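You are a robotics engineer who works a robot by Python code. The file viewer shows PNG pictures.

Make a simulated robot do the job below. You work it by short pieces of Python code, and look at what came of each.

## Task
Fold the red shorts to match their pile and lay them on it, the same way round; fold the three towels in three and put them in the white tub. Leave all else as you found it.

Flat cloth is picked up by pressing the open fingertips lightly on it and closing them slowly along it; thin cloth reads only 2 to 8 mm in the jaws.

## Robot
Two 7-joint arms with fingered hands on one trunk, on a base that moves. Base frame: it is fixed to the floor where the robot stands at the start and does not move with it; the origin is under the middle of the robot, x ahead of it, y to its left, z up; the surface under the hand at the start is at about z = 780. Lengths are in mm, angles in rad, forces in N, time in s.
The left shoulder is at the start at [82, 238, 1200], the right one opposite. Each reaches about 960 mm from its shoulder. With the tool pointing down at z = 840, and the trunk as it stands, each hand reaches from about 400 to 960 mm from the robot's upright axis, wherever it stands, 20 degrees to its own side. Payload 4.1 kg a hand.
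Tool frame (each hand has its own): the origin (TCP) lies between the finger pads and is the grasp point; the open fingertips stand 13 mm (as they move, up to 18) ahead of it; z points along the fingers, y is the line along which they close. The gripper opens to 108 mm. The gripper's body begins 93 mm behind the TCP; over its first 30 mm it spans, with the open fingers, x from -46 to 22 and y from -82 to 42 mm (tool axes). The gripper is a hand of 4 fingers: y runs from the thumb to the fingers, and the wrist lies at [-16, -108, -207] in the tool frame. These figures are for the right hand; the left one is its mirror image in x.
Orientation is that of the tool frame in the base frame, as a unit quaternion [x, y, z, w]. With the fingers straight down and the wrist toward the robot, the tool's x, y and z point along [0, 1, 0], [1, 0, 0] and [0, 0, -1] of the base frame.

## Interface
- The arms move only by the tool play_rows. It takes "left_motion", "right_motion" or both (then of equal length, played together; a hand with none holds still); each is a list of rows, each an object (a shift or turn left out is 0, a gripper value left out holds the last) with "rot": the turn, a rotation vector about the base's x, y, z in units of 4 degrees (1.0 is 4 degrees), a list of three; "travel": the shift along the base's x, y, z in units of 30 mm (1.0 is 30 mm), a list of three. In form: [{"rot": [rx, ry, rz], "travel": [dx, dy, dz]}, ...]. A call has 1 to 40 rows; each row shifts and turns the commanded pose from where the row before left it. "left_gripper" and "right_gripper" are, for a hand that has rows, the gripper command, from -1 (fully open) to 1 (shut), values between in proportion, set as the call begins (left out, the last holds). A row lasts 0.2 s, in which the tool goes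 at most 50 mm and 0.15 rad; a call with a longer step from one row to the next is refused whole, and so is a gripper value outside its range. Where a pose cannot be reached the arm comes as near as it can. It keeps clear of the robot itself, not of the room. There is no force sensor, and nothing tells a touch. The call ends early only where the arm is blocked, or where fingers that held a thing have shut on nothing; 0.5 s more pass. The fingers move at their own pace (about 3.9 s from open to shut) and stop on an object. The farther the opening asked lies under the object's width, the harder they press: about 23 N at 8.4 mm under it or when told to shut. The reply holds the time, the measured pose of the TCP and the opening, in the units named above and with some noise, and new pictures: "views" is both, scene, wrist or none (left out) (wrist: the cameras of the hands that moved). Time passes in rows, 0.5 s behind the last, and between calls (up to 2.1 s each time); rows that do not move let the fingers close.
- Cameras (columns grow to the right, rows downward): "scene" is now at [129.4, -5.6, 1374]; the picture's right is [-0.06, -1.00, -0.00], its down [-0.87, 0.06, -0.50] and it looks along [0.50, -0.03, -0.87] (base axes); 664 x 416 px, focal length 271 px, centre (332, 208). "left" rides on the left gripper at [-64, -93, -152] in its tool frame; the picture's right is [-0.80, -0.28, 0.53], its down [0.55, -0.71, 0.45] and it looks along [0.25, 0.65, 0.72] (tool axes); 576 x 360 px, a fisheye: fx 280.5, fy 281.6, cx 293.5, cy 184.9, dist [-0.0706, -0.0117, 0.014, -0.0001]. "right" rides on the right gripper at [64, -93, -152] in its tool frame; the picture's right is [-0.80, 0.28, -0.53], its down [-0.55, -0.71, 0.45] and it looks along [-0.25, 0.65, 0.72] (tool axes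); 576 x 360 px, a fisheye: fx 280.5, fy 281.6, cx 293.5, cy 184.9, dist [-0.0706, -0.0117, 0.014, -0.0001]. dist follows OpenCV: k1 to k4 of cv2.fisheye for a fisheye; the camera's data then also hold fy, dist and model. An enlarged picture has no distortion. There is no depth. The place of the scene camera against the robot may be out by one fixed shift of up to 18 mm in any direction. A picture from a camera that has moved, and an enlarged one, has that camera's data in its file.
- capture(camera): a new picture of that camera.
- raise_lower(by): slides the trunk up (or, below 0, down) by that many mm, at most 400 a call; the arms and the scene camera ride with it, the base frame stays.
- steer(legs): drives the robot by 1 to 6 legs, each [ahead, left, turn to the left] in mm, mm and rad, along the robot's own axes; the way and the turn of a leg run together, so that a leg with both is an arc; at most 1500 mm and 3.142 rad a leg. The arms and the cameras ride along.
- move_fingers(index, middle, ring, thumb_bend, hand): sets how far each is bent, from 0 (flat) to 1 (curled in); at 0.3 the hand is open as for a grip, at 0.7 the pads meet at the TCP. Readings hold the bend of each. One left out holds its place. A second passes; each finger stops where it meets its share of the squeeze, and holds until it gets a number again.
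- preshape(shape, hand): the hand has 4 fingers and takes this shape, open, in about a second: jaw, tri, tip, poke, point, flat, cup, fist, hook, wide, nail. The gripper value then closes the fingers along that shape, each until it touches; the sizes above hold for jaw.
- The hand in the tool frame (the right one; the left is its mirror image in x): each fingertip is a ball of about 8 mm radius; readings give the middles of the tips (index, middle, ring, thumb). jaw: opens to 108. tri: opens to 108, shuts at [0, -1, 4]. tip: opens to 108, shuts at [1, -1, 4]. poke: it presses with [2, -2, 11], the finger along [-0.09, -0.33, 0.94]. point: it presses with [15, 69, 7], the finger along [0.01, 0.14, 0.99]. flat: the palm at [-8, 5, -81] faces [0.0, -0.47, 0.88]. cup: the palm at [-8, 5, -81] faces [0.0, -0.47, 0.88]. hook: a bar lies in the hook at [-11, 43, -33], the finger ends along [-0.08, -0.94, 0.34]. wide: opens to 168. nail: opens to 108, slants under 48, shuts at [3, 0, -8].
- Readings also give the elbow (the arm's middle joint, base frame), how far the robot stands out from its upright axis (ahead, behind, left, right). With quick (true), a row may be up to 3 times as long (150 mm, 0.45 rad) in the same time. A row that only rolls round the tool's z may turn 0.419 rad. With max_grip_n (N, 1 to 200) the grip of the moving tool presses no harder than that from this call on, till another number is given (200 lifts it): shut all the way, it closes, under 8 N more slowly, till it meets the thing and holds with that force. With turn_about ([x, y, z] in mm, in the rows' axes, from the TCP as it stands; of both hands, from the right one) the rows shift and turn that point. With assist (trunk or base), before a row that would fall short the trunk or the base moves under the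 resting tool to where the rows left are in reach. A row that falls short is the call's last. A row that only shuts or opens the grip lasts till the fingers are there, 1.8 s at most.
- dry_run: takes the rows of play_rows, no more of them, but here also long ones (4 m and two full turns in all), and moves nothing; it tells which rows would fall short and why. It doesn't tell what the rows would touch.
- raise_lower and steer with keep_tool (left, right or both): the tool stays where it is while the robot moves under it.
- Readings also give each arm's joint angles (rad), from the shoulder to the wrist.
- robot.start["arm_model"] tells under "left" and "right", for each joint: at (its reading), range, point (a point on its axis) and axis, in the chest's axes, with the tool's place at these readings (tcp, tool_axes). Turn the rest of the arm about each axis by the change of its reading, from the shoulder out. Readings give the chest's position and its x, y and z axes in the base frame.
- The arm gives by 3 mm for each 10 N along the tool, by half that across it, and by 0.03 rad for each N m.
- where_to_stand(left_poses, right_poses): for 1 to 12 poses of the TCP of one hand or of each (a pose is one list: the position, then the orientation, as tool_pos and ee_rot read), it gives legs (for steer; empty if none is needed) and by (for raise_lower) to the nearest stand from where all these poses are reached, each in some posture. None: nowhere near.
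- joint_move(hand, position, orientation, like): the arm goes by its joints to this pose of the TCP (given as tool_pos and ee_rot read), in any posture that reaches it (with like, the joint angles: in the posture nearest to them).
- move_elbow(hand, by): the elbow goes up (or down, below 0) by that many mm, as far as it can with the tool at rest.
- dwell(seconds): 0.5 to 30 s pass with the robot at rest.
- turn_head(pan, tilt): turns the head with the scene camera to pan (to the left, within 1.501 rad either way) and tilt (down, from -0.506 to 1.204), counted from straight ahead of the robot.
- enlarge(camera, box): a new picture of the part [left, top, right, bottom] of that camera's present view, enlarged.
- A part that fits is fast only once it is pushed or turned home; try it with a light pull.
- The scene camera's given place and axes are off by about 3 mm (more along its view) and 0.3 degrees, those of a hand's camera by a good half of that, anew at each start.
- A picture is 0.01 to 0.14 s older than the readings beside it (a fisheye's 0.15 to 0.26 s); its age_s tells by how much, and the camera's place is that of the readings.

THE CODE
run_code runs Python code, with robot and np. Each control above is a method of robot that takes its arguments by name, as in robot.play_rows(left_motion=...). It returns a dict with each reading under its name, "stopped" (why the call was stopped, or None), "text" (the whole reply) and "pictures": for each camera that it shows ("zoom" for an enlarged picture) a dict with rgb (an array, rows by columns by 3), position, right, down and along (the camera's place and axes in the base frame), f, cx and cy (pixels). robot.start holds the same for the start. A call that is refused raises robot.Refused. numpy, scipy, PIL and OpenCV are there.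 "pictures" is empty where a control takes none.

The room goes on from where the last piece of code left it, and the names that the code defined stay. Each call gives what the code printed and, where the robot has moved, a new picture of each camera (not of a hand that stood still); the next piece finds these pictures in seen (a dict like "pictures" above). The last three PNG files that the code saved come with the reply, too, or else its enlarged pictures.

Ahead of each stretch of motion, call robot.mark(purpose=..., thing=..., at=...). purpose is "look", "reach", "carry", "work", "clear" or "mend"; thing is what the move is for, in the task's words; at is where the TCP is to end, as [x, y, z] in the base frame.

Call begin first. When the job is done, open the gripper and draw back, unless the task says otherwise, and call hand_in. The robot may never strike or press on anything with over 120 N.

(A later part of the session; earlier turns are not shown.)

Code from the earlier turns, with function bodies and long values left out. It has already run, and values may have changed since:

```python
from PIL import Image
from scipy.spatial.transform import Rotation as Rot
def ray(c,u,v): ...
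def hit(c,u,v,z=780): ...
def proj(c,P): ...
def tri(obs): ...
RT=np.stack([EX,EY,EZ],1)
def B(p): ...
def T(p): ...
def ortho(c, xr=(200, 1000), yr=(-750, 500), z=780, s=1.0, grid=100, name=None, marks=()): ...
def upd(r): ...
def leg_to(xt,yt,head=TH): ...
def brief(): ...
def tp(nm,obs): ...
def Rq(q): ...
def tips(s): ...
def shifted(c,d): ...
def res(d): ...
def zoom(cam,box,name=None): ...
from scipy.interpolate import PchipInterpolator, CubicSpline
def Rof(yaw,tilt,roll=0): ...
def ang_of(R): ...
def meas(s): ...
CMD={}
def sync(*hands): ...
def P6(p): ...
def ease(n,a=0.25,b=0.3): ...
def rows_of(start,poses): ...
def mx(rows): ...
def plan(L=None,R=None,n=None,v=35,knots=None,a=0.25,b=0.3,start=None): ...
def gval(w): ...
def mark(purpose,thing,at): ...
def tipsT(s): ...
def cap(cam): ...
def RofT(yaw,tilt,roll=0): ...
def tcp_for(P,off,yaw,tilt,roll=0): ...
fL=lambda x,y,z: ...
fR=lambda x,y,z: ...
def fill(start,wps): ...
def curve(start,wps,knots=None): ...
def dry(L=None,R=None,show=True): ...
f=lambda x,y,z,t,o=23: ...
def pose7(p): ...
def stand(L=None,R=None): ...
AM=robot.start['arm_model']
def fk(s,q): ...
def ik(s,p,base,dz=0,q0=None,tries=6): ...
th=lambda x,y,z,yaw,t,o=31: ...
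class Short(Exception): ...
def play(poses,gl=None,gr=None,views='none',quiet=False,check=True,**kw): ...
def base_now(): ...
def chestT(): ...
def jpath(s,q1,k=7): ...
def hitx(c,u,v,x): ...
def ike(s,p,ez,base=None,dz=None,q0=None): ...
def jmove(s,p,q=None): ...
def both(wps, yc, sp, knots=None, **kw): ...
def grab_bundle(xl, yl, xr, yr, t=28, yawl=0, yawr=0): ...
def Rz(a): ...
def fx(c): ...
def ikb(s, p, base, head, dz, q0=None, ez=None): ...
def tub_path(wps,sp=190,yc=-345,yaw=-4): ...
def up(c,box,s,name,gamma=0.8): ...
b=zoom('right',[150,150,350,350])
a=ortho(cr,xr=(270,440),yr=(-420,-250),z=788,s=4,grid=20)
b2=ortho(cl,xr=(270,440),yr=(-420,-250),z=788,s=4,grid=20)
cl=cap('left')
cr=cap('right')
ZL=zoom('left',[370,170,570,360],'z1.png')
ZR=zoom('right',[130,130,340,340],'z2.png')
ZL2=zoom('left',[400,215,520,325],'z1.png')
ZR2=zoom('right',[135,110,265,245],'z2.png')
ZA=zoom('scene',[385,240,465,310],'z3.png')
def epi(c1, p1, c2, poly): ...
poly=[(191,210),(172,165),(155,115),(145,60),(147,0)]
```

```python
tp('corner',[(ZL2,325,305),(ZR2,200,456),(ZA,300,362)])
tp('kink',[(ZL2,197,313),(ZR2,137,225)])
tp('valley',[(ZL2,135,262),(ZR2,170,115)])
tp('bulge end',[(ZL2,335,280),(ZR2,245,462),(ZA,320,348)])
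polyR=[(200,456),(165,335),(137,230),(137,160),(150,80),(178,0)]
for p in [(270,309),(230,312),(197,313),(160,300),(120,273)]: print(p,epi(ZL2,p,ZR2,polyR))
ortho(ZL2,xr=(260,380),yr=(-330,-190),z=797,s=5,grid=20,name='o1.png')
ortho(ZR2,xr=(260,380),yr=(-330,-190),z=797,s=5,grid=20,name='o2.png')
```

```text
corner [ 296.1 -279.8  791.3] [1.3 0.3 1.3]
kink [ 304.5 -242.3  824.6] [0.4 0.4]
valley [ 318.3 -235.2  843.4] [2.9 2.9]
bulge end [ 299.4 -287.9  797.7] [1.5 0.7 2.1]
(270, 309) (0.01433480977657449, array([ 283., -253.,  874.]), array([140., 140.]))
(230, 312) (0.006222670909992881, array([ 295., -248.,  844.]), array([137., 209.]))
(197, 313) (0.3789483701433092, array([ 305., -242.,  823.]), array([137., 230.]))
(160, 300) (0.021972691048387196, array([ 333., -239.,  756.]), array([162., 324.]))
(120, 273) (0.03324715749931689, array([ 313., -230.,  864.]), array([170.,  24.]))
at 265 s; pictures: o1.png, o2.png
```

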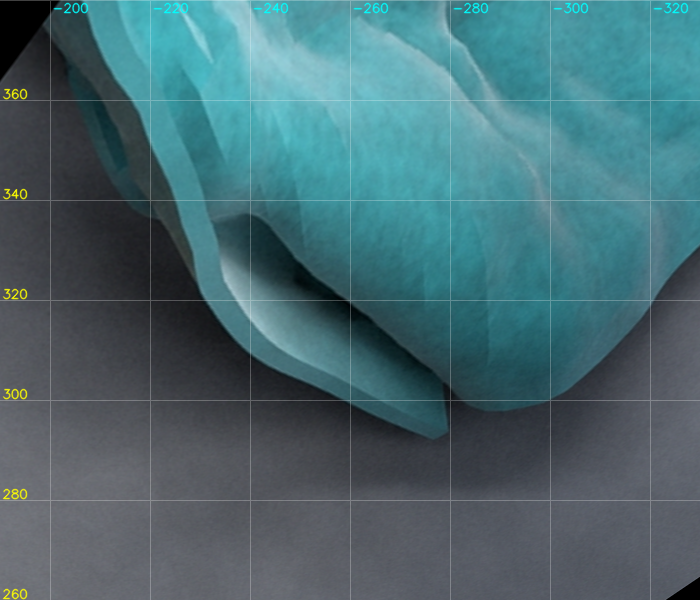

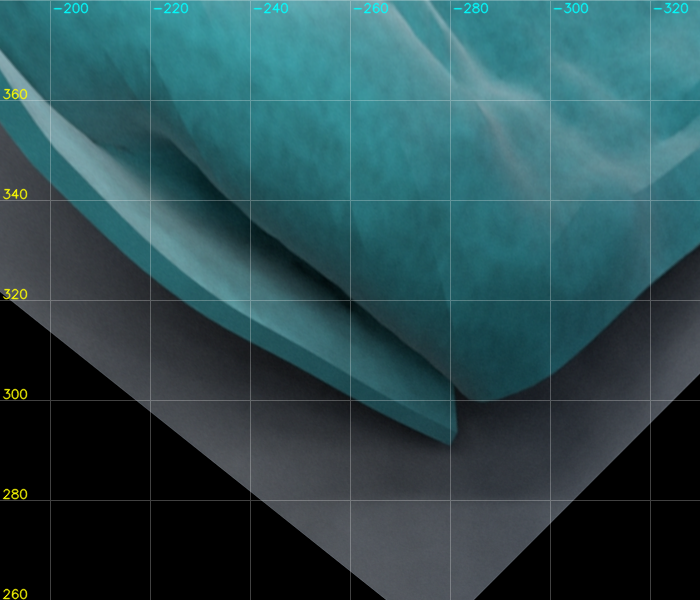

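```python
o=(6,24,0)
r=play(plan(R=[(292,-290,845,8,18,0),(287,-268,822,*o),(290,-267,804,*o),(318,-265,802.5,*o)],v=16,b=0.3),gr=30); brief()
ZL2=zoom('left',[400,205,530,335],'z1.png'); ZR2=zoom('right',[200,160,360,320],'z2.png')
```

```text
right n 14 t 268.7 cmd [ 318.  -265.   802.5    6.    24.     0. ] err [-0.1 -0.3  0.1 -0.1 -0.   0.1] w 31.6 tips [[8.0, 22.4, 4.1], [-8.4, 21.7, 4.1], [-0.7, -22.8, 1.4]]
t 268.7 stopped None base(T) [-108.  -22.] head 0.002 chest z 1354.6
left T [ 365.1 -175.2  965.4] w 0.0 elbow [ 312.  188. 1173.] q [1.091, 0.168, -1.71, 1.92, 0.157, -1.723, 1.934]
right T [ 317.9 -265.3  802.6] w 31.6 elbow [-178. -391. 1020.] q [-0.421, 0.403, -0.475, 1.854, -0.689, -0.379, 0.984]
at 269 s; pictures: scene, right, z1.png, z2.png
```

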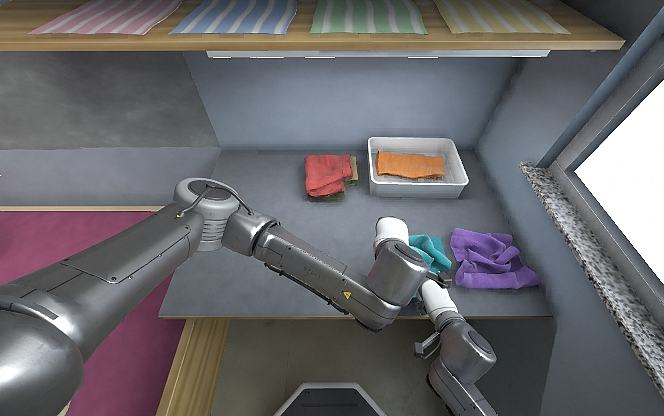

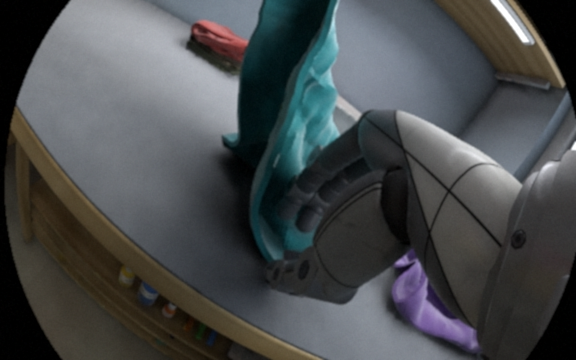

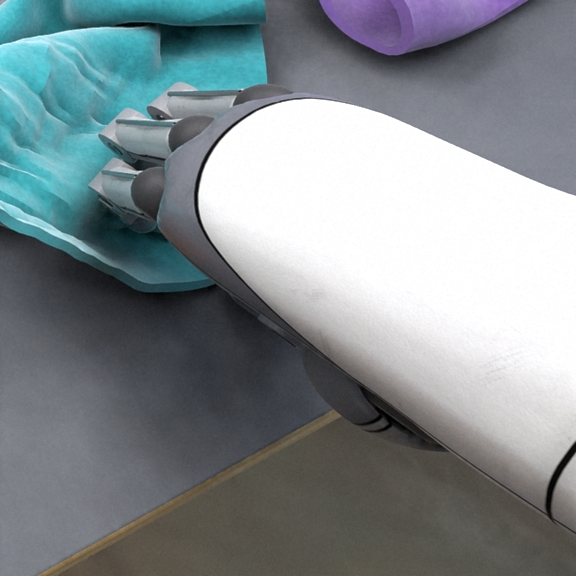

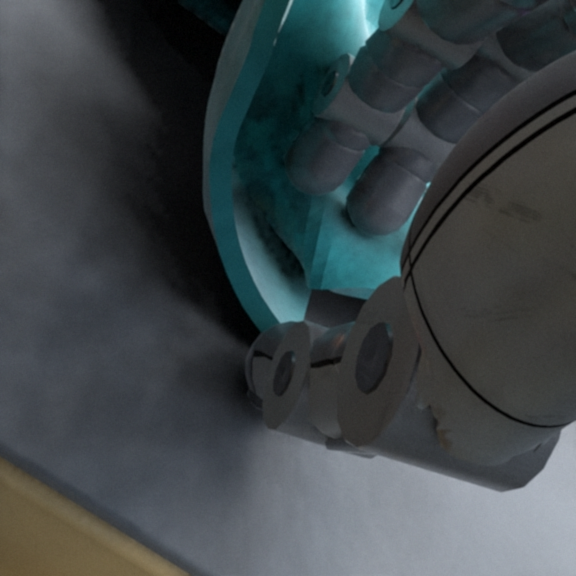

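```python
r=play(plan(R=[(300,-285,830,8,22,0),(300,-335,870,14,22,0)],L=[(372,-172,985,-6,12,0),(400,-150,1060,-4,14,0)],v=22,knots=[0,0.35,1])); brief()
ZL2=zoom('left',[340,190,520,360],'z1.png'); ZR2=zoom('right',[90,30,330,270],'z2.png')
ZA=zoom('scene',[360,200,480,310],'z3.png')
```

```text
left n 9 t 271.0 cmd [ 400. -150. 1060.   -4.   14.    0.] err [ 0.2 -0.1  0.6  0.1 -0.2  0.1] w 0.0 tips [[-9.4, 1.7, 3.9], [7.4, 6.5, 5.8], [-0.5, -8.2, 2.6]]
right n 9 t 271.0 cmd [ 300. -335.  870.   14.   22.    0.] err [-0.2 -0.4  0.1  0.  -0.   0.1] w 28.4 tips [[8.0, 22.4, 4.1], [-8.4, 21.7, 4.1], [-0.7, -23.0, 2.6]]
t 271.0 stopped None base(T) [-108.  -22.] head 0.002 chest z 1354.1
left T [ 400.2 -150.1 1060.6] w 0.0 elbow [ 335.  205. 1218.] q [1.19, 0.248, -1.539, 2.059, 0.278, -1.862, 1.88]
right T [ 299.8 -335.4  870.1] w 28.4 elbow [-170. -524. 1104.] q [-0.445, 0.817, -0.485, 2.073, -0.424, -0.38, 1.014]
at 272 s; pictures: scene, right, left, z1.png, z2.png, z3.png
```

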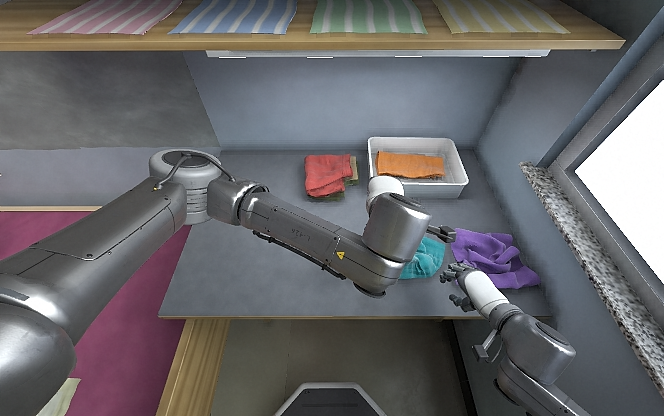

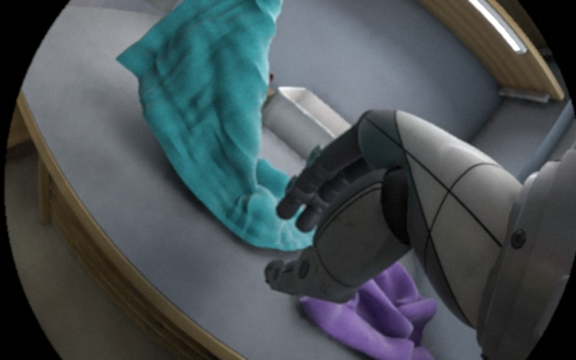

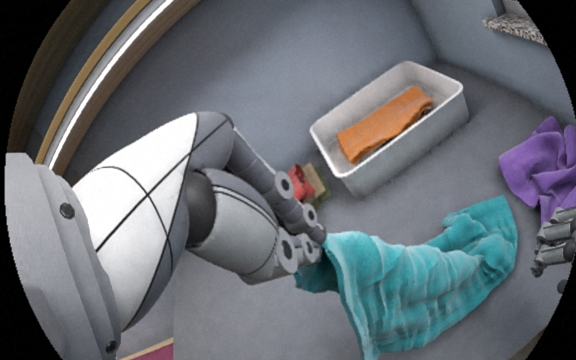

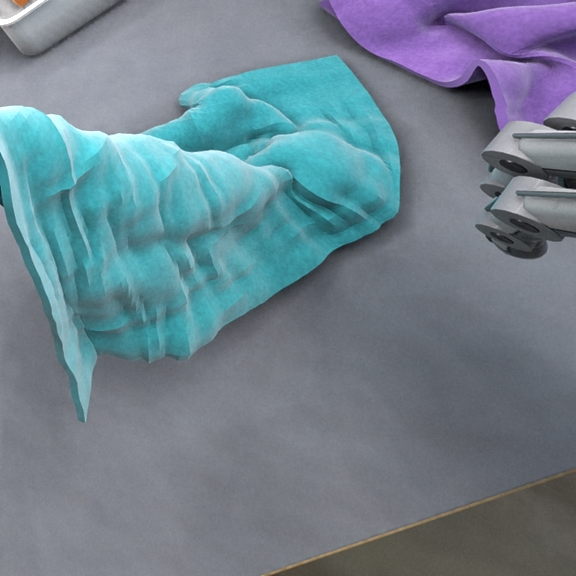

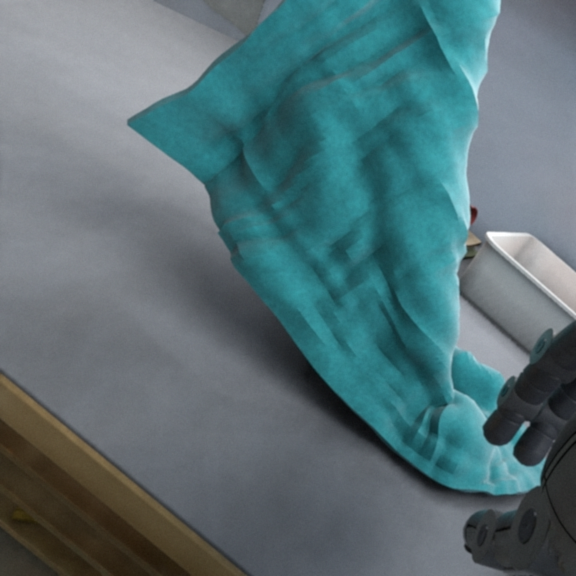

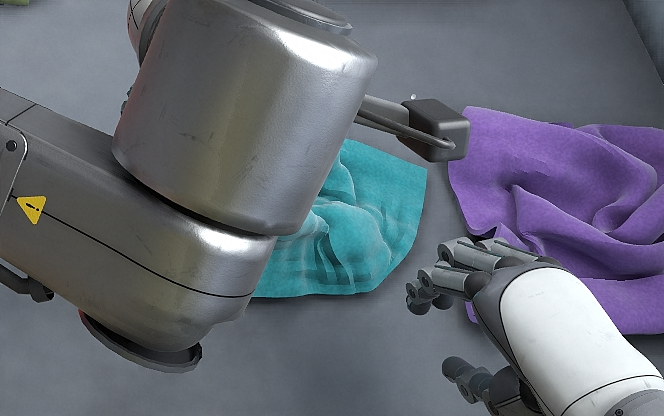

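```python
c0=tp('corner',[(ZL2,84,421),(ZR2,128,122)])
polyS=[(128,122),(188,87),(215,57),(250,35),(283,0)]
for p in [(75,385),(62,350),(50,310),(35,275)]: print('short',p,epi(ZL2,p,ZR2,polyS))
polyL=[(128,122),(170,155),(205,182),(213,215),(232,255)]
for p in [(90,395),(95,365),(100,352)]: print('long',p,epi(ZL2,p,ZR2,polyL))
c1=tp('long kink',[(ZL2,97,354),(ZR2,205,182)])
cl=seen['left']; cr=seen['right']
ZL3=zoom('left',[310,225,420,360],'z1.png')
ZR3=zoom('right',[100,0,240,130],'z2.png')
```

```text
corner [325.5 -97.3 869.3] [0.7 0.7]
short (75, 385) (0.12047079393545625, array([ 336., -108.,  893.]), array([179.,  92.]))
short (62, 350) (0.08184704668426421, array([ 343., -119.,  924.]), array([232.,  46.]))
short (50, 310) (1.5674614223803522, array([ 351., -129.,  953.]), array([283.,   0.]))
short (35, 275) (7.296858314351302, array([ 365., -124.,  952.]), array([283.,   0.]))
long (90, 395) (0.1849685810620999, array([ 335., -105.,  865.]), array([155., 143.]))
long (95, 365) (0.1132350118782551, array([ 348., -114.,  858.]), array([191., 171.]))
long (100, 352) (0.04423274098813574, array([ 353., -119.,  854.]), array([206., 185.]))
long kink [ 353.1 -117.4  855.6] [0.5 0.5]
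at 274 s; pictures: z1.png, z2.png
```

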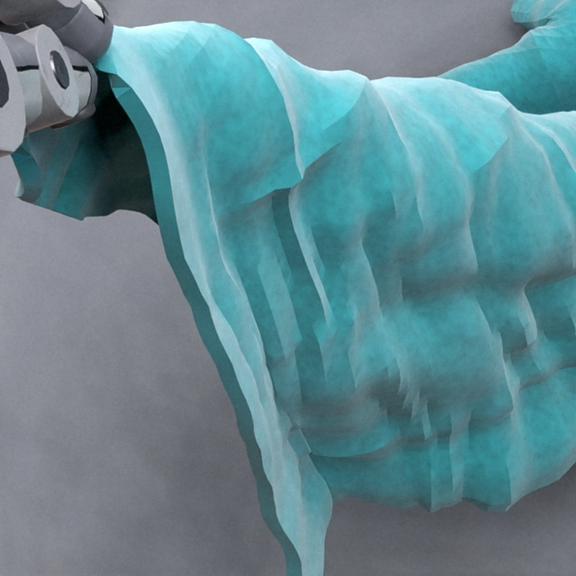

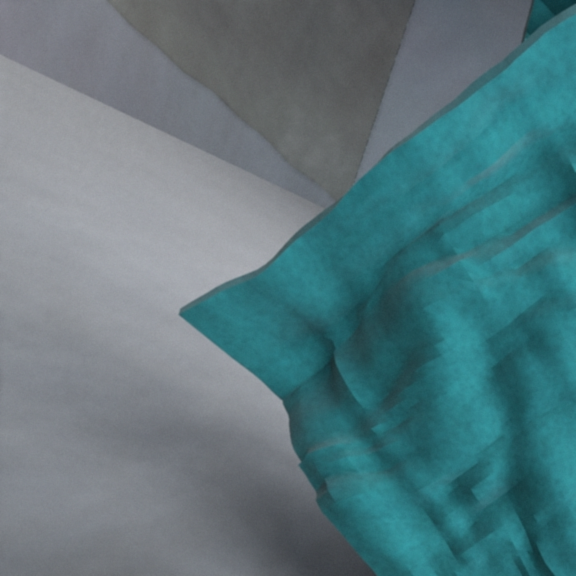

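```python
def angs_axes(xa,ya):
    xa=np.array(xa,float); ya=np.array(ya,float); ya/=np.linalg.norm(ya); xa-=ya*(xa@ya); xa/=np.linalg.norm(xa)
    return ang_of(RT@np.stack([xa,ya,np.cross(xa,ya)],1))
def curve(start,wps,knots=None):
    W=np.array([start]+fill(start,wps)); Ra=Rot.from_matrix([Rof(*w[3:]) for w in W])
    rv=(Ra*Ra[0].inv()).as_rotvec()
    if knots is None:
        da=np.degrees((Ra[1:]*Ra[:-1].inv()).magnitude())
        knots=np.r_[0,np.cumsum(np.linalg.norm(np.diff(W[:,:3],axis=0),axis=1)+2.0*da+1e-3)]
    knots=np.array(knots,float); knots=knots/knots[-1]
    f=PchipInterpolator(knots,np.hstack([W[:,:3],rv]),axis=0)
    def g(u):
        V=f(u); return np.array([np.r_[v[:3],ang_of((Rot.from_rotvec(v[3:])*Ra[0]).as_matrix())] for v in V])
    return g
OS=angs_axes((0.42,0,0.9),(0.05,-1,0)); print(OS,RofT(*OS).round(2))
GR=np.r_[348,-117,884,OS]; dR=RofT(*OS)[:,2]
preR=GR.copy(); preR[:3]-=62*dR; preR[1]+=8
OM=ang_of(RT@Rot.from_euler('x',45,degrees=True).as_matrix()@RofT(0,45)); print(OM)
Rw=[(285,-240,905,*ang_of(RT@Rot.from_euler('x',45,degrees=True).as_matrix()@RofT(5,42))),preR,GR,(420,-150,1000,*OM),(490,-125,1140,-8,34,10),(540,-117,1235,0,30,0)]
Lw=[CMD['left']]*3+[(445,-25,1125,-4,20,0),(500,52,1190,0,26,0),(540,73,1235,0,30,0)]
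dry(L=Lw,R=Rw)
def campos(s,p): p=P6(p); return p[:3]+RofT(*p[3:])@np.array([64 if s=='right' else -64,-93,-152])
for l,rr in zip(Lw,Rw): print(np.linalg.norm(P6(l)[:3]-P6(rr)[:3]).round(),np.linalg.norm(campos('left',l)-campos('right',rr)).round())
```

```text
[-87.14   0.    65.01] [[ 0.42  0.05  0.91]
 [ 0.02 -1.    0.05]
 [ 0.91  0.   -0.42]]
[-35.26  30.    54.74]
right hand would fall short: row 2, 3, 4, 5, 6 (row 2: the arm would meet the robot's body; short by 102.0 mm and 0.873 rad; another posture of the arm reaches the last pose; with assist the robot looks for a place from which the rows are in reach)
213.0 266.0
189.0 254.0
186.0 253.0
179.0 179.0
184.0 86.0
190.0 62.0
at 274 s; pictures: scene
```

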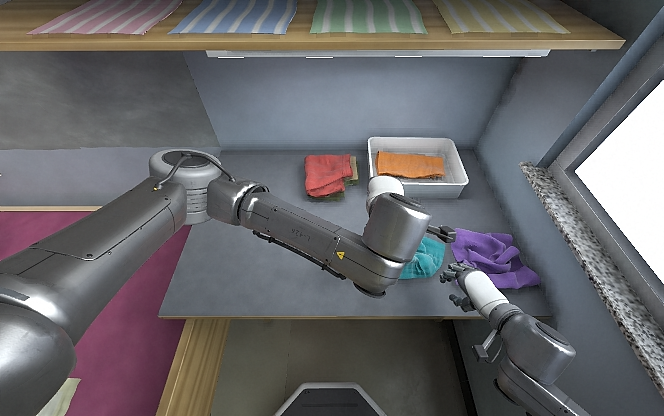

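```python
OH=ang_of(RT@Rot.from_euler('x',55,degrees=True).as_matrix()@RofT(3,48))
dry(L=[(505,-185,1070,0,14,0)]*3,R=[(345,-265,915,*OH),preR+[105,-35,10,0,0,0],GR+[105,-35,10,0,0,0]])
r=play(plan(L=[(505,-185,1070,0,14,0)],R=[(335,-285,912,*OH)],v=22)); brief()
ZL2=zoom('left',[320,190,500,360],'z1.png'); cr=cap('right')
```

```text
right hand would fall short: row 2, 3 (row 2: the arm would meet the robot's body; short by 108.0 mm and 0.785 rad; another posture of the arm reaches the last pose; with assist the robot looks for a place from which the rows are in reach)
left n 11 t 276.8 cmd [ 505. -185. 1070.   -0.   14.    0.] err [ 0.2 -0.6  0.6 -0.2  0.3 -0.2] w 0.0 tips [[-9.4, 1.7, 3.9], [7.4, 6.5, 5.8], [-1.4, -6.5, 3.3]]
right n 11 t 276.8 cmd [ 335.  -285.   912.   -41.4   27.1   66.7] err [-0.1 -0.1  1.1 -0.1  0.2  0.1] w 28.4 tips [[8.0, 22.4, 4.1], [-8.4, 21.7, 4.1], [-0.7, -23.0, 2.6]]
t 276.8 stopped None base(T) [-108.  -22.] head 0.002 chest z 1354.5
left T [ 505.2 -185.6 1070.6] w 0.0 elbow [ 345.  173. 1246.] q [1.276, 0.188, -1.464, 1.707, 0.358, -1.651, 1.796]
right T [ 334.9 -285.1  913.1] w 28.4 elbow [-214. -297. 1012.] q [-0.531, 0.14, -0.173, 1.88, -0.148, 0.225, 1.175]
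at 277 s; pictures: scene, right, left, z1.png
```

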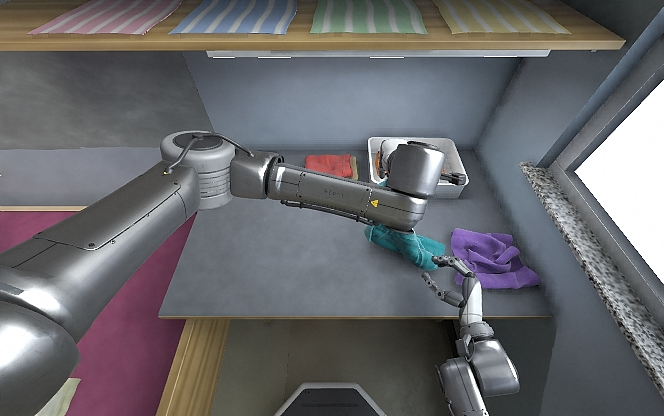

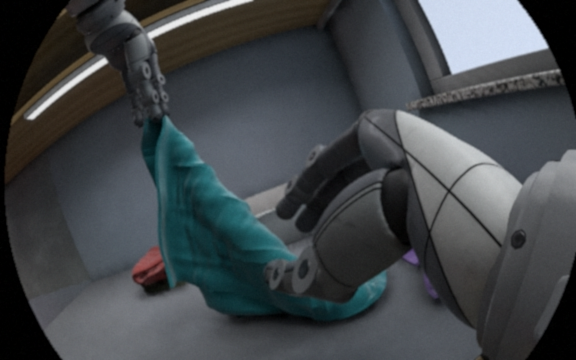

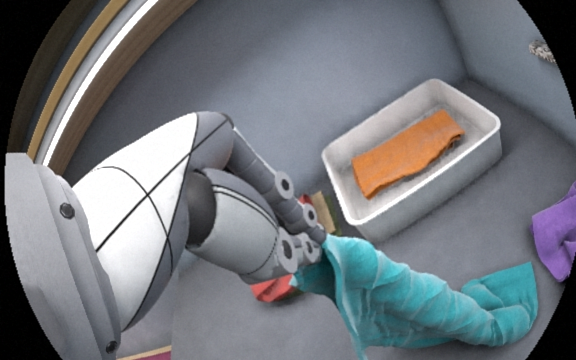

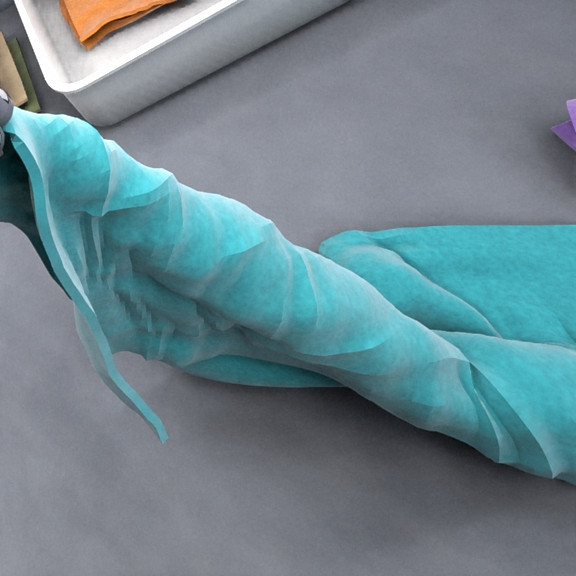

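```python
ZR2=zoom('right',[120,180,260,330],'z2.png')
print(proj(ZR2,hit(cr,172,288,870)))
```

```text
[283.7  342.27]
at 278 s; pictures: z2.png
```

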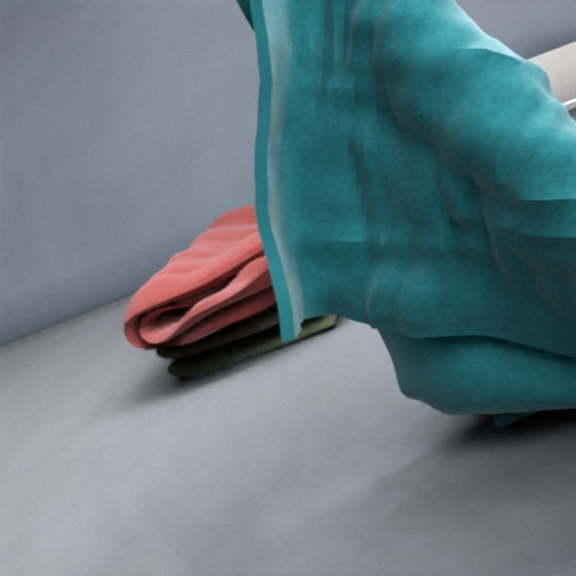

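```python
c0=tp('corner',[(ZL2,164,440),(ZR2,288,340)])
polyS=[(288,340),(278,280),(262,215),(262,130),(265,70),(256,0)]
for p in [(148,420),(130,398),(108,368),(95,335),(80,295)]: print('short',p,epi(ZL2,p,ZR2,polyS))
polyL=[(297,335),(303,318),(335,315),(378,328),(400,395)]
for p in [(125,403),(98,375),(113,354),(150,359)]: print('long',p,epi(ZL2,p,ZR2,polyL))
```

```text
corner [ 435.1 -151.6  871.3] [5.5 5.5]
short (148, 420) (0.01091015927325907, array([ 424., -184.,  975.]), array([261.,  38.]))
short (130, 398) (0.018660584105249726, array([ 434., -177.,  965.]), array([265.,  70.]))
short (108, 368) (0.018074774873114357, array([ 446., -172.,  963.]), array([265.,  73.]))
short (95, 335) (0.7562593943302922, array([ 450., -179.,  988.]), array([256.,   0.]))
short (80, 295) (3.0733136737165183, array([ 464., -176.,  989.]), array([256.,   0.]))
long (125, 403) (0.021363146084433498, array([ 457., -143.,  869.]), array([303., 319.]))
long (98, 375) (0.1861667247370043, array([ 477., -129.,  856.]), array([297., 335.]))
long (113, 354) (0.1317498259992011, array([ 484., -142.,  856.]), array([333., 315.]))
long (150, 359) (0.022999235306142965, array([ 482., -156.,  831.]), array([387., 355.]))
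at 278 s; pictures: none, as the robot has not moved
```

```python
import inspect
print(brief())
c=cap('scene')
from PIL import Image
Image.fromarray(c['rgb']).resize((1328,832)).save('s.png')
c=cap('right'); Image.fromarray(c['rgb']).resize((1152,720)).save('r.png')
```

```text
t 276.8 stopped None base(T) [-108.  -22.] head 0.002 chest z 1354.5
left T [ 505.2 -185.6 1070.6] w 0.0 elbow [ 345.  173. 1246.] q [1.276, 0.188, -1.464, 1.707, 0.358, -1.651, 1.796]
right T [ 334.9 -285.1  913.1] w 28.4 elbow [-214. -297. 1012.] q [-0.531, 0.14, -0.173, 1.88, -0.148, 0.225, 1.175]
None
at 278 s; pictures: s.png, r.png
```

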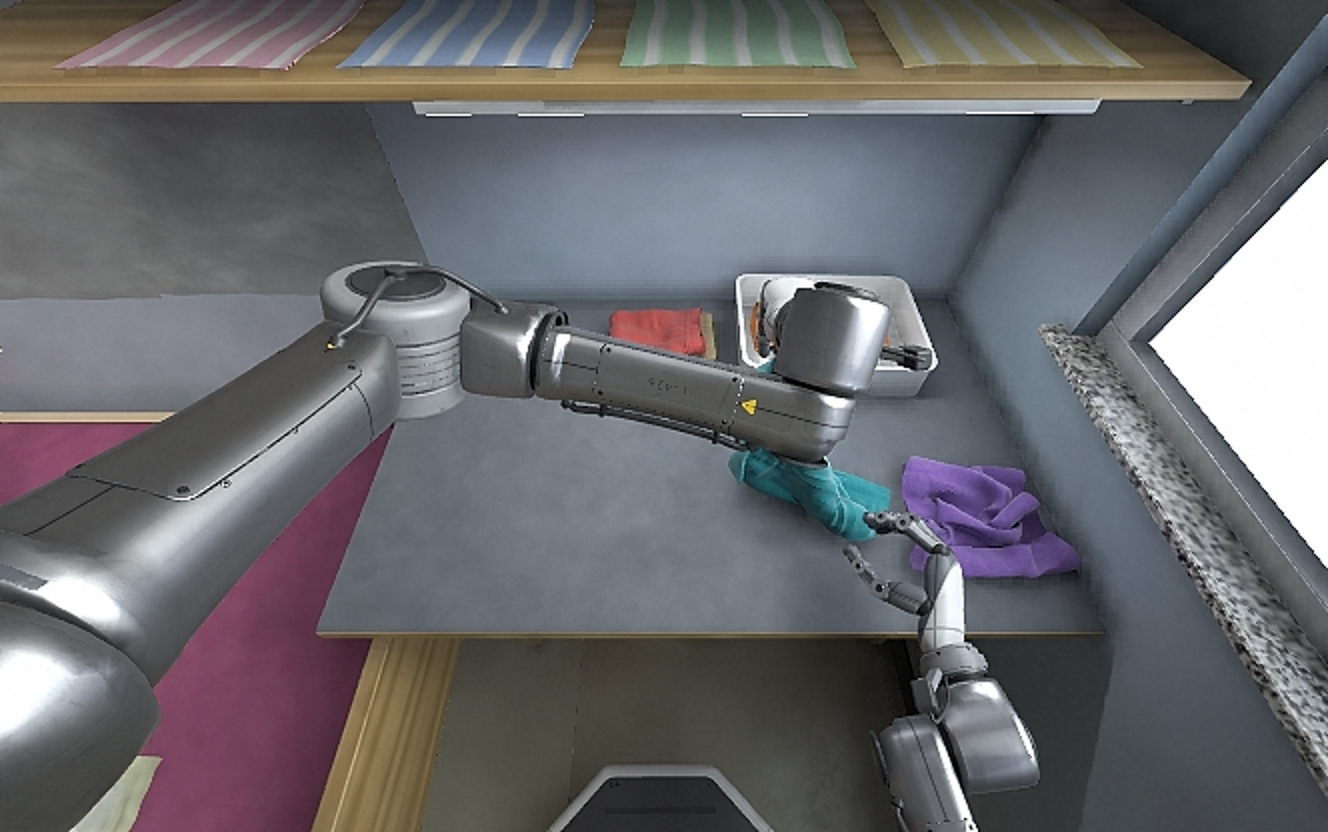

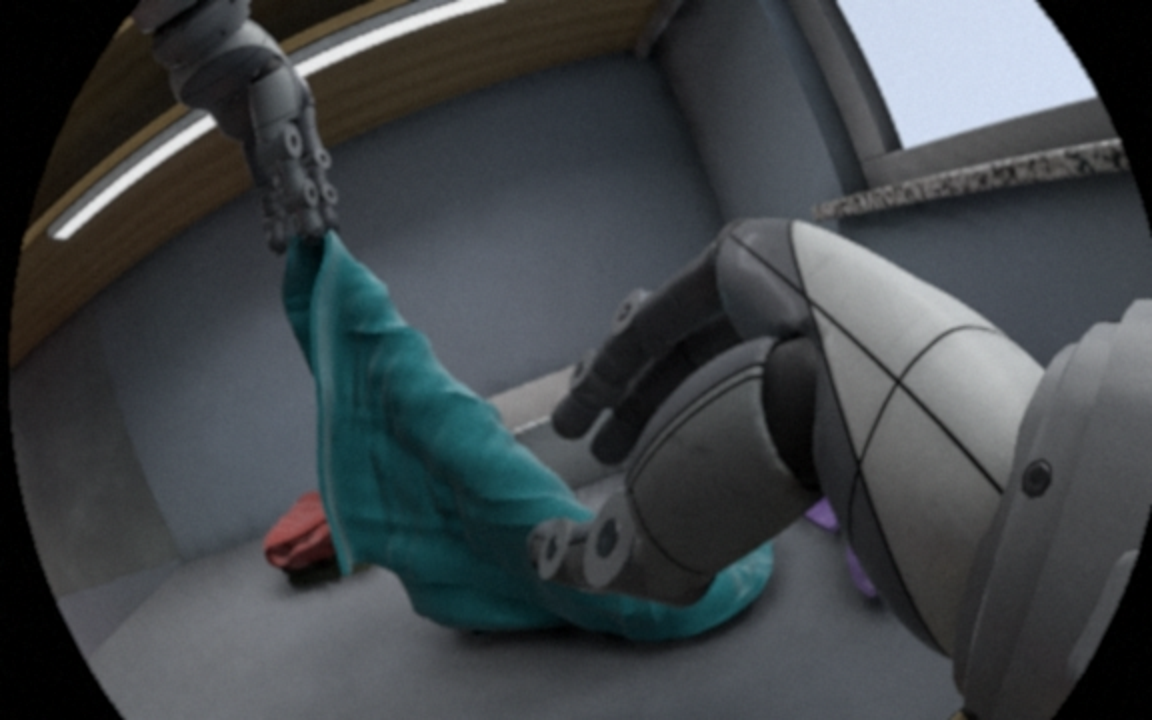

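```python
OS=angs_axes((0.42,0,0.9),(0.05,-1,0)); print(OS)
Rm=RofT(*OS); print(Rm.round(2))
pin=np.r_[457,-152,893,OS]; app=pin.copy(); app[:3]-=60*Rm[:,2]
print(app)
for ez in (1000,1050,1100,1150,1200):
    for p in (app,pin):
        e,q,el,wr=ike('right',p,ez); print(ez,round(e,1),q.round(2),el.round(),wr.round())
print(AM['right']['range'])
r=dry(R=[app,pin])
```

```text
[-87.14   0.    65.01]
[[ 0.42  0.05  0.91]
 [ 0.02 -1.    0.05]
 [ 0.91  0.   -0.42]]
[ 402.68 -154.72  918.35  -87.14    0.     65.01]
1000 0.0 [-0.33 -0.29 -0.41  1.63 -1.6  -0.92  2.76] [-118. -138. 1000.] [203. -56. 991.]
1000 0.0 [-0.19 -0.36 -0.24  1.45 -1.68 -0.84  2.83] [ -66. -120.  999.] [257. -54. 966.]
1050 0.0 [-0.37 -0.36 -0.35  1.63 -1.68 -0.83  2.77] [-123. -114. 1010.] [203. -56. 991.]
1050 0.0 [-0.19 -0.36 -0.24  1.45 -1.68 -0.84  2.83] [ -66. -120.  999.] [257. -54. 966.]
1100 0.1 [-0.37 -0.36 -0.35  1.63 -1.68 -0.83  2.77] [-123. -114. 1010.] [203. -56. 991.]
1100 0.0 [-0.19 -0.36 -0.24  1.45 -1.68 -0.84  2.83] [ -66. -120.  999.] [257. -54. 966.]
1150 0.1 [-0.37 -0.36 -0.35  1.63 -1.68 -0.83  2.77] [-123. -114. 1010.] [203. -56. 991.]
1150 0.0 [-0.19 -0.36 -0.24  1.45 -1.68 -0.84  2.83] [ -66. -120.  999.] [257. -54. 966.]
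1200 0.2 [-0.37 -0.36 -0.35  1.63 -1.68 -0.83  2.77] [-123. -114. 1010.] [203. -57. 991.]
1200 0.1 [-0.19 -0.36 -0.24  1.45 -1.68 -0.84  2.83] [ -66. -120.  999.] [257. -54. 966.]
[[-1.15192, 2.96706], [-0.40143, 2.56563], [-2.56563, 2.56563], [0.03491, 2.51327], [-2.86234, 2.86234], [-2.00713, 2.00713], [-3.00197, 3.00197]]
every row is in reach
at 278 s; pictures: scene
```

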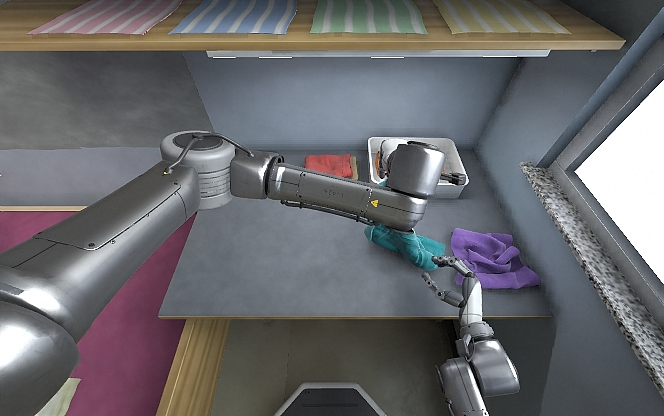

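```python
print(brief()); print(CMD)
for ya in [(0.05,-1,0),(0.3,-0.95,-0.1),(0.45,-0.89,-0.1)]:
    xa=(0.42*(-ya[1]),0.42*ya[0],0.9)
    O=angs_axes(xa,ya); Rm=RofT(*O)
    pin=np.r_[457,-150,893,O]; app=pin.copy(); app[:3]-=60*Rm[:,2]
    print(ya,O,Rm[:,2].round(2),app.round())
    p=plan(R=[app],v=25)
    d=robot.dry_run(right_motion=rows_of(CMD['right'],p['right']))['text']; print(len(p['right']),d[:400])
    p=plan(R=[app,pin],v=25)
    d=robot.dry_run(right_motion=rows_of(CMD['right'],p['right']))['text']; print(len(p['right']),d[:400])
    print(ike('right',pin,1050))
```

```text
t 276.8 stopped None base(T) [-108.  -22.] head 0.002 chest z 1354.5
left T [ 505.2 -185.6 1070.6] w 0.0 elbow [ 345.  173. 1246.] q [1.276, 0.188, -1.464, 1.707, 0.358, -1.651, 1.796]
right T [ 334.9 -285.1  913.1] w 28.4 elbow [-214. -297. 1012.] q [-0.531, 0.14, -0.173, 1.88, -0.148, 0.225, 1.175]
None
{'left': array([ 505., -185., 1070.,   -0.,   14.,    0.]), 'right': array([ 335.  , -285.  ,  912.  ,  -41.38,   27.06,   66.72])}
(0.05, -1, 0) [-87.14  -0.    64.96] [ 0.9   0.05 -0.42] [ 403. -153.  918.  -87.   -0.   65.]
9 every row is in reach
right fingertips at the last pose, as now bent (base frame): [[253.0, -368.0, 925.0], [247.0, -364.0, 910.0], [236.0, -359.0, 895.0], [271.0, -326.0, 917.0]]
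16 every row is in reach
right fingertips at the last pose, as now bent (base frame): [[300.0, -395.0, 900.0], [294.0, -391.0, 884.0], [284.0, -386.0, 870.0], [318.0, -353.0, 892.0]]
(np.float64(0.014356077879098948), array([-0.18, -0.36, -0.25,  1.44, -1.68, -0.85,  2.83]), array([ -65.63, -119.76,  999.34]), array([257.46, -51.7 , 965.92]))
(0.3, -0.95, -0.1) [-72.47  -5.73  64.96] [ 0.85  0.31 -0.42] [ 406. -169.  918.  -72.   -6.   65.]
8 every row is in reach
right fingertips at the last pose, as now bent (base frame): [[252.0, -384.0, 922.0], [246.0, -380.0, 907.0], [235.0, -377.0, 893.0], [260.0, -338.0, 919.0]]
14 every row is in reach
right fingertips at the last pose, as now bent (base frame): [[306.0, -396.0, 897.0], [300.0, -392.0, 882.0], [289.0, -388.0, 868.0], [313.0, -350.0, 894.0]]
(np.float64(0.021243541843032548), array([-0.26, -0.36, -0.19,  1.6 , -1.37, -0.5 ,  2.49]), array([ -89.49, -120.44, 1001.54]), array([ 241.42, -112.86,  976.34]))
(0.45, -0.89, -0.1) [-63.18  -5.73  64.93] [ 0.79  0.45 -0.42] [ 410. -177.  918.  -63.   -6.   65.]
7 every row is in reach
right fingertips at the last pose, as now bent (base frame): [[255.0, -393.0, 923.0], [248.0, -390.0, 907.0], [237.0, -388.0, 893.0], [255.0, -346.0, 920.0]]
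12 every row is in reach
right fingertips at the last pose, as now bent (base frame): [[310.0, -396.0, 897.0], [303.0, -392.0, 882.0], [292.0, -391.0, 867.0], [310.0, -349.0, 894.0]]
(np.float64(0.022083047590865254), array([-0.27, -0.36, -0.17,  1.67, -1.  , -0.38,  2.06]), array([ -92.46, -121.  , 1001.72]), array([ 238.27, -148.15,  976.39]))
at 278 s; pictures: scene
```

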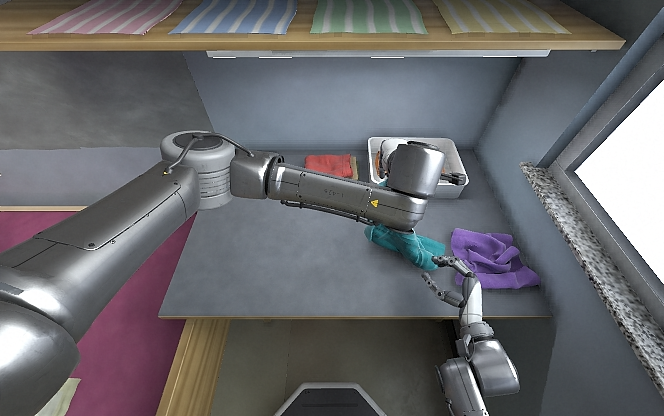

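```python
ya=(0.3,-0.95,-0.1); O=angs_axes((0.42*0.95,0.42*0.3,0.9),ya); Rm=RofT(*O)
pin=np.r_[457,-150,893,O]; app=pin.copy(); app[:3]-=60*Rm[:,2]
mark('reach','teal towel',pin)
play(plan(R=[app],v=25),gr=50)
print(brief())
cR=cap('right'); Image.fromarray(cR['rgb']).resize((1152,720),Image.LANCZOS).save('r.png')
for P in [(435,-152,871),(446,-172,963),(457,-143,869),pin[:3]]:
    print(P, proj(cR,B(np.array(P,float))))
print(tipsT('right'))
```

```text
right n 8 t 282.2 cmd [ 405.9 -168.8  918.3  -72.5   -5.7   65. ] err [-0.6  1.1  0.8 -0.1 -0.1 -0.2] w 46.4 tips [[7.7, 32.9, 4.3], [-8.6, 32.6, 4.0], [-3.0, -32.5, 3.0]]
t 282.2 stopped None base(T) [-108.  -22.] head 0.002 chest z 1354.7
left T [ 505.2 -185.4 1070.2] w 0.0 elbow [ 345.  173. 1246.] q [1.276, 0.188, -1.464, 1.707, 0.358, -1.653, 1.798]
right T [ 405.3 -167.7  919.1] w 46.4 elbow [ -84. -336.  981.] q [-0.18, 0.241, -0.527, 2.164, 2.353, 1.147, -0.796]
None
(435, -152, 871) [284.7 276.8]
(446, -172, 963) [216.01 192.43]
(457, -143, 869) [264.37 278.93]
[ 457. -150.  893.] [251.7  261.02]
[[ 422.15 -197.25  920.85]
 [ 414.72 -197.72  906.35]
 [ 403.34 -200.12  890.5 ]
 [ 396.88 -136.03  918.44]]
at 282 s; pictures: scene, right, r.png
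```

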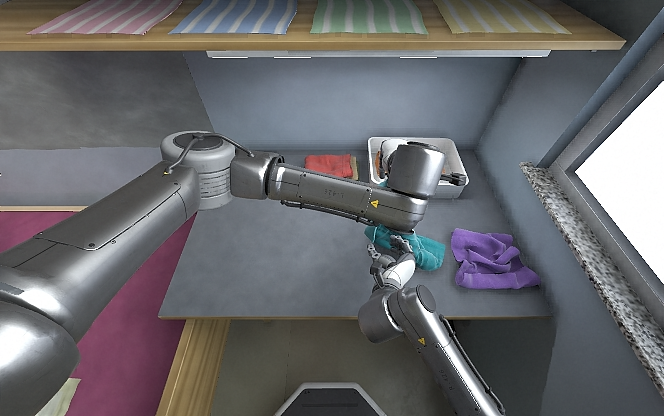

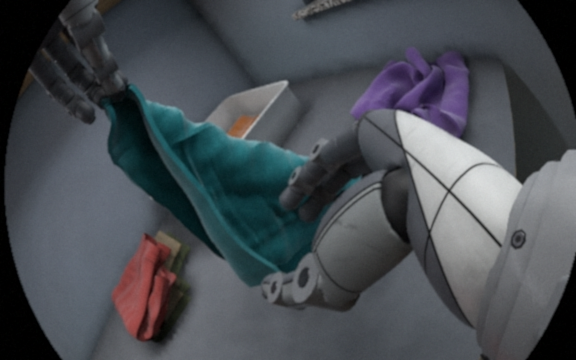

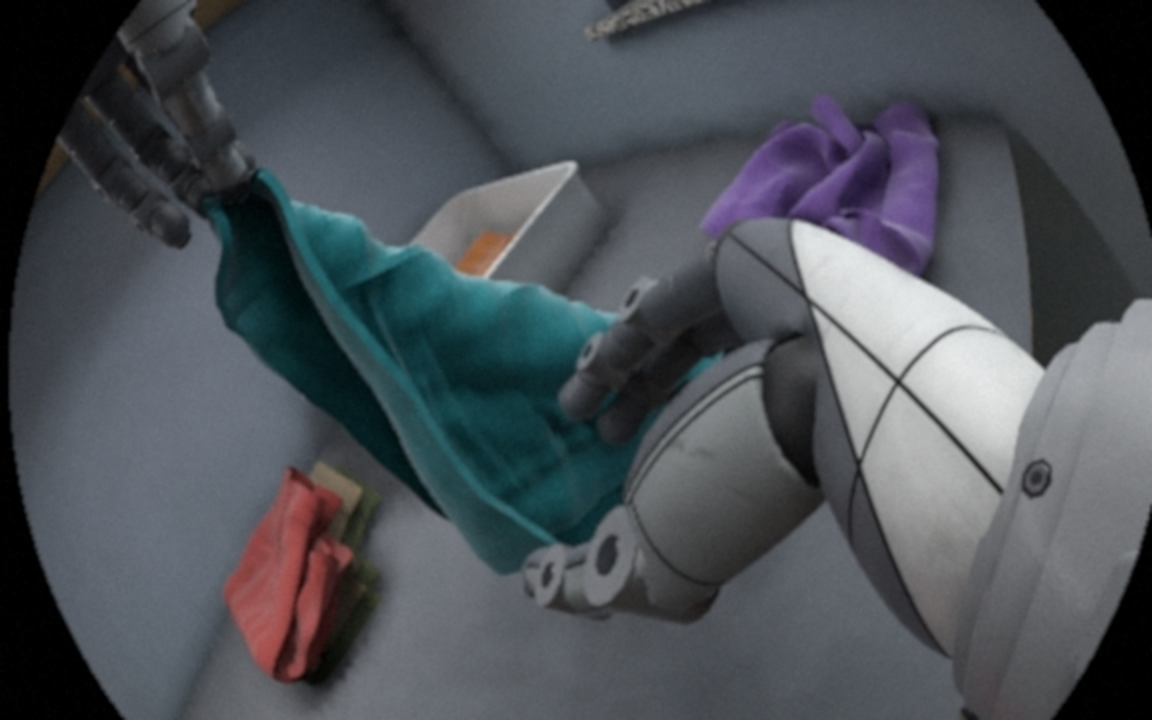

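```python
z1=zoom('right',(170,170,340,320),'z1.png')
z2=zoom('scene',(345,205,445,285),'z2.png')
print(z1['rgb'].shape,z2['rgb'].shape)
for P in [(435,-152,871),(446,-172,963),(457,-143,869),pin[:3]]:
    print(P, proj(z1,B(np.array(P,float))),proj(z2,B(np.array(P,float))))
cL=cap('left'); Image.fromarray(cL['rgb']).resize((1152,720),Image.LANCZOS).save('l.png')
```

```text
(576, 576, 3) (416, 664, 3)
(435, -152, 871) [401.86 348.98] [216.1  200.37]
(446, -172, 963) [201.32  99.68] [275.15  87.39]
(457, -143, 869) [341.09 357.01] [195.92 168.22]
[ 457. -150.  893.] [304.77 301.16] [213.34 144.87]
at 282 s; pictures: z1.png, z2.png, l.png
```

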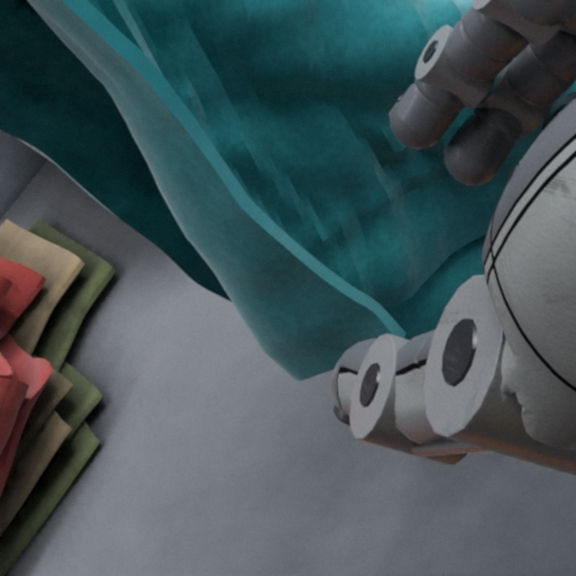

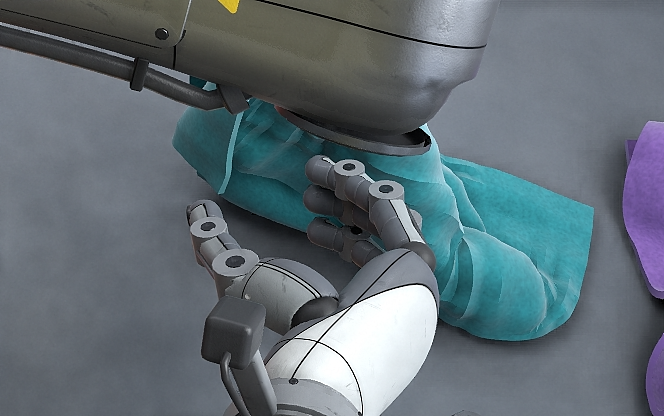

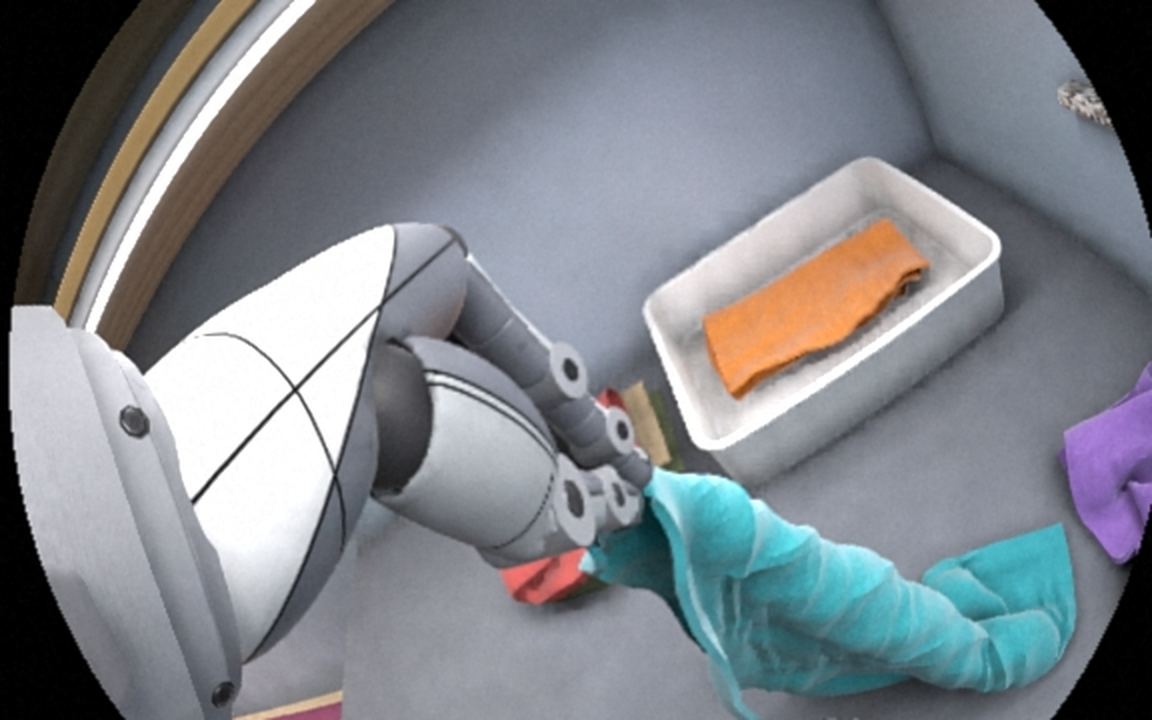

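```python
tp('corner',[(z1,405,335),(z2,222,193)])
tp('long',[(z1,300,378),(z2,173,143)])
for p1 in [(365,300),(300,252),(245,205),(200,140),(150,70)]:
    try: print(p1,epi(z1,p1,z2,[(222,193),(228,175),(229,150),(236,125),(243,108),(255,70)]))
    except Exception as e: print(e)
```

```text
corner [ 446.4 -157.8  859.7] [0.1 0.1]
long [ 482.1 -133.   856. ] [0.2 0.2]
(365, 300) (0.018929414386962346, array([ 456., -161.,  873.]), array([228., 166.]))
(300, 252) (0.044639543937290894, array([ 462., -161.,  900.]), array([235., 130.]))
(245, 205) (0.04103852006678801, array([ 455., -161.,  930.]), array([242., 110.]))
(200, 140) (1.365484902501899, array([ 471., -169.,  943.]), array([255.,  70.]))
(150, 70) (4.720737074560565, array([ 445., -164.,  979.]), array([255.,  70.]))
at 282 s; pictures: none, as the robot has not moved
```

```python
ya=(0.43,-0.9,-0.06); O=angs_axes((0.42*0.9,0.42*0.43,0.9),ya); Rm=RofT(*O)
pin=np.r_[473,-150,884,O]; mid=pin.copy(); mid[:3]-=35*Rm[:,2]
print(pin,mid, T(hit(z2,270,220,790)))
# check swing after the pinch
st={'left':CMD['left'].copy(),'right':pin}
p1=plan(R=[mid,pin],v=16)
p2=plan(L=[(515,-110,1130,0,18,0),(530,-10,1200,0,25,0),(540,73,1235,0,30,0)],R=[(490,-170,960,-55,8,58),(515,-150,1100,-30,24,38),(540,-117,1235,0,30,0)],start=st,v=30)
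print(len(p1['right']),len(p2['right']))
d=np.linalg.norm(p2['left'][:,:3]-p2['right'][:,:3],axis=1); print(d.round())
Ls=np.vstack([[CMD['left']]*len(p1['right']),p2['left']]); Rs=np.vstack([p1['right'],p2['right']])
print(robot.dry_run(left_motion=rows_of(CMD['left'],Ls),right_motion=rows_of(CMD['right'],Rs))['text'])
```

```text
[ 473.   -150.    884.    -64.46   -3.44   65.  ] [ 444.76 -164.48  898.77  -64.46   -3.44   65.  ] [ 469.06 -197.63  790.  ]
7 17
[188. 181. 172. 163. 155. 148. 143. 140. 139. 142. 147. 155. 164. 173. 181. 187. 190.]
right hand would fall short: row 14, 15, 16, 17, 18, 19, 20, 21, 22, 23 (row 14: joint 5 at its end (1 is at the shoulder); short by 6.0 mm and 0.017 rad; the last pose is in reach with the trunk moved by -50.0 mm; with assist the robot looks for a place from which the rows are in reach)
left fingertips at the last pose, as now bent (base frame): [[492.0, -238.0, 1233.0], [506.0, -226.0, 1234.0], [509.0, -204.0, 1236.0], [490.0, -227.0, 1230.0]]
right fingertips at the last pose, as now bent (base frame): [[423.0, -398.0, 1249.0], [413.0, -411.0, 1249.0], [402.0, -427.0, 1253.0], [368.0, -376.0, 1217.0]]
at 282 s; pictures: scene
```

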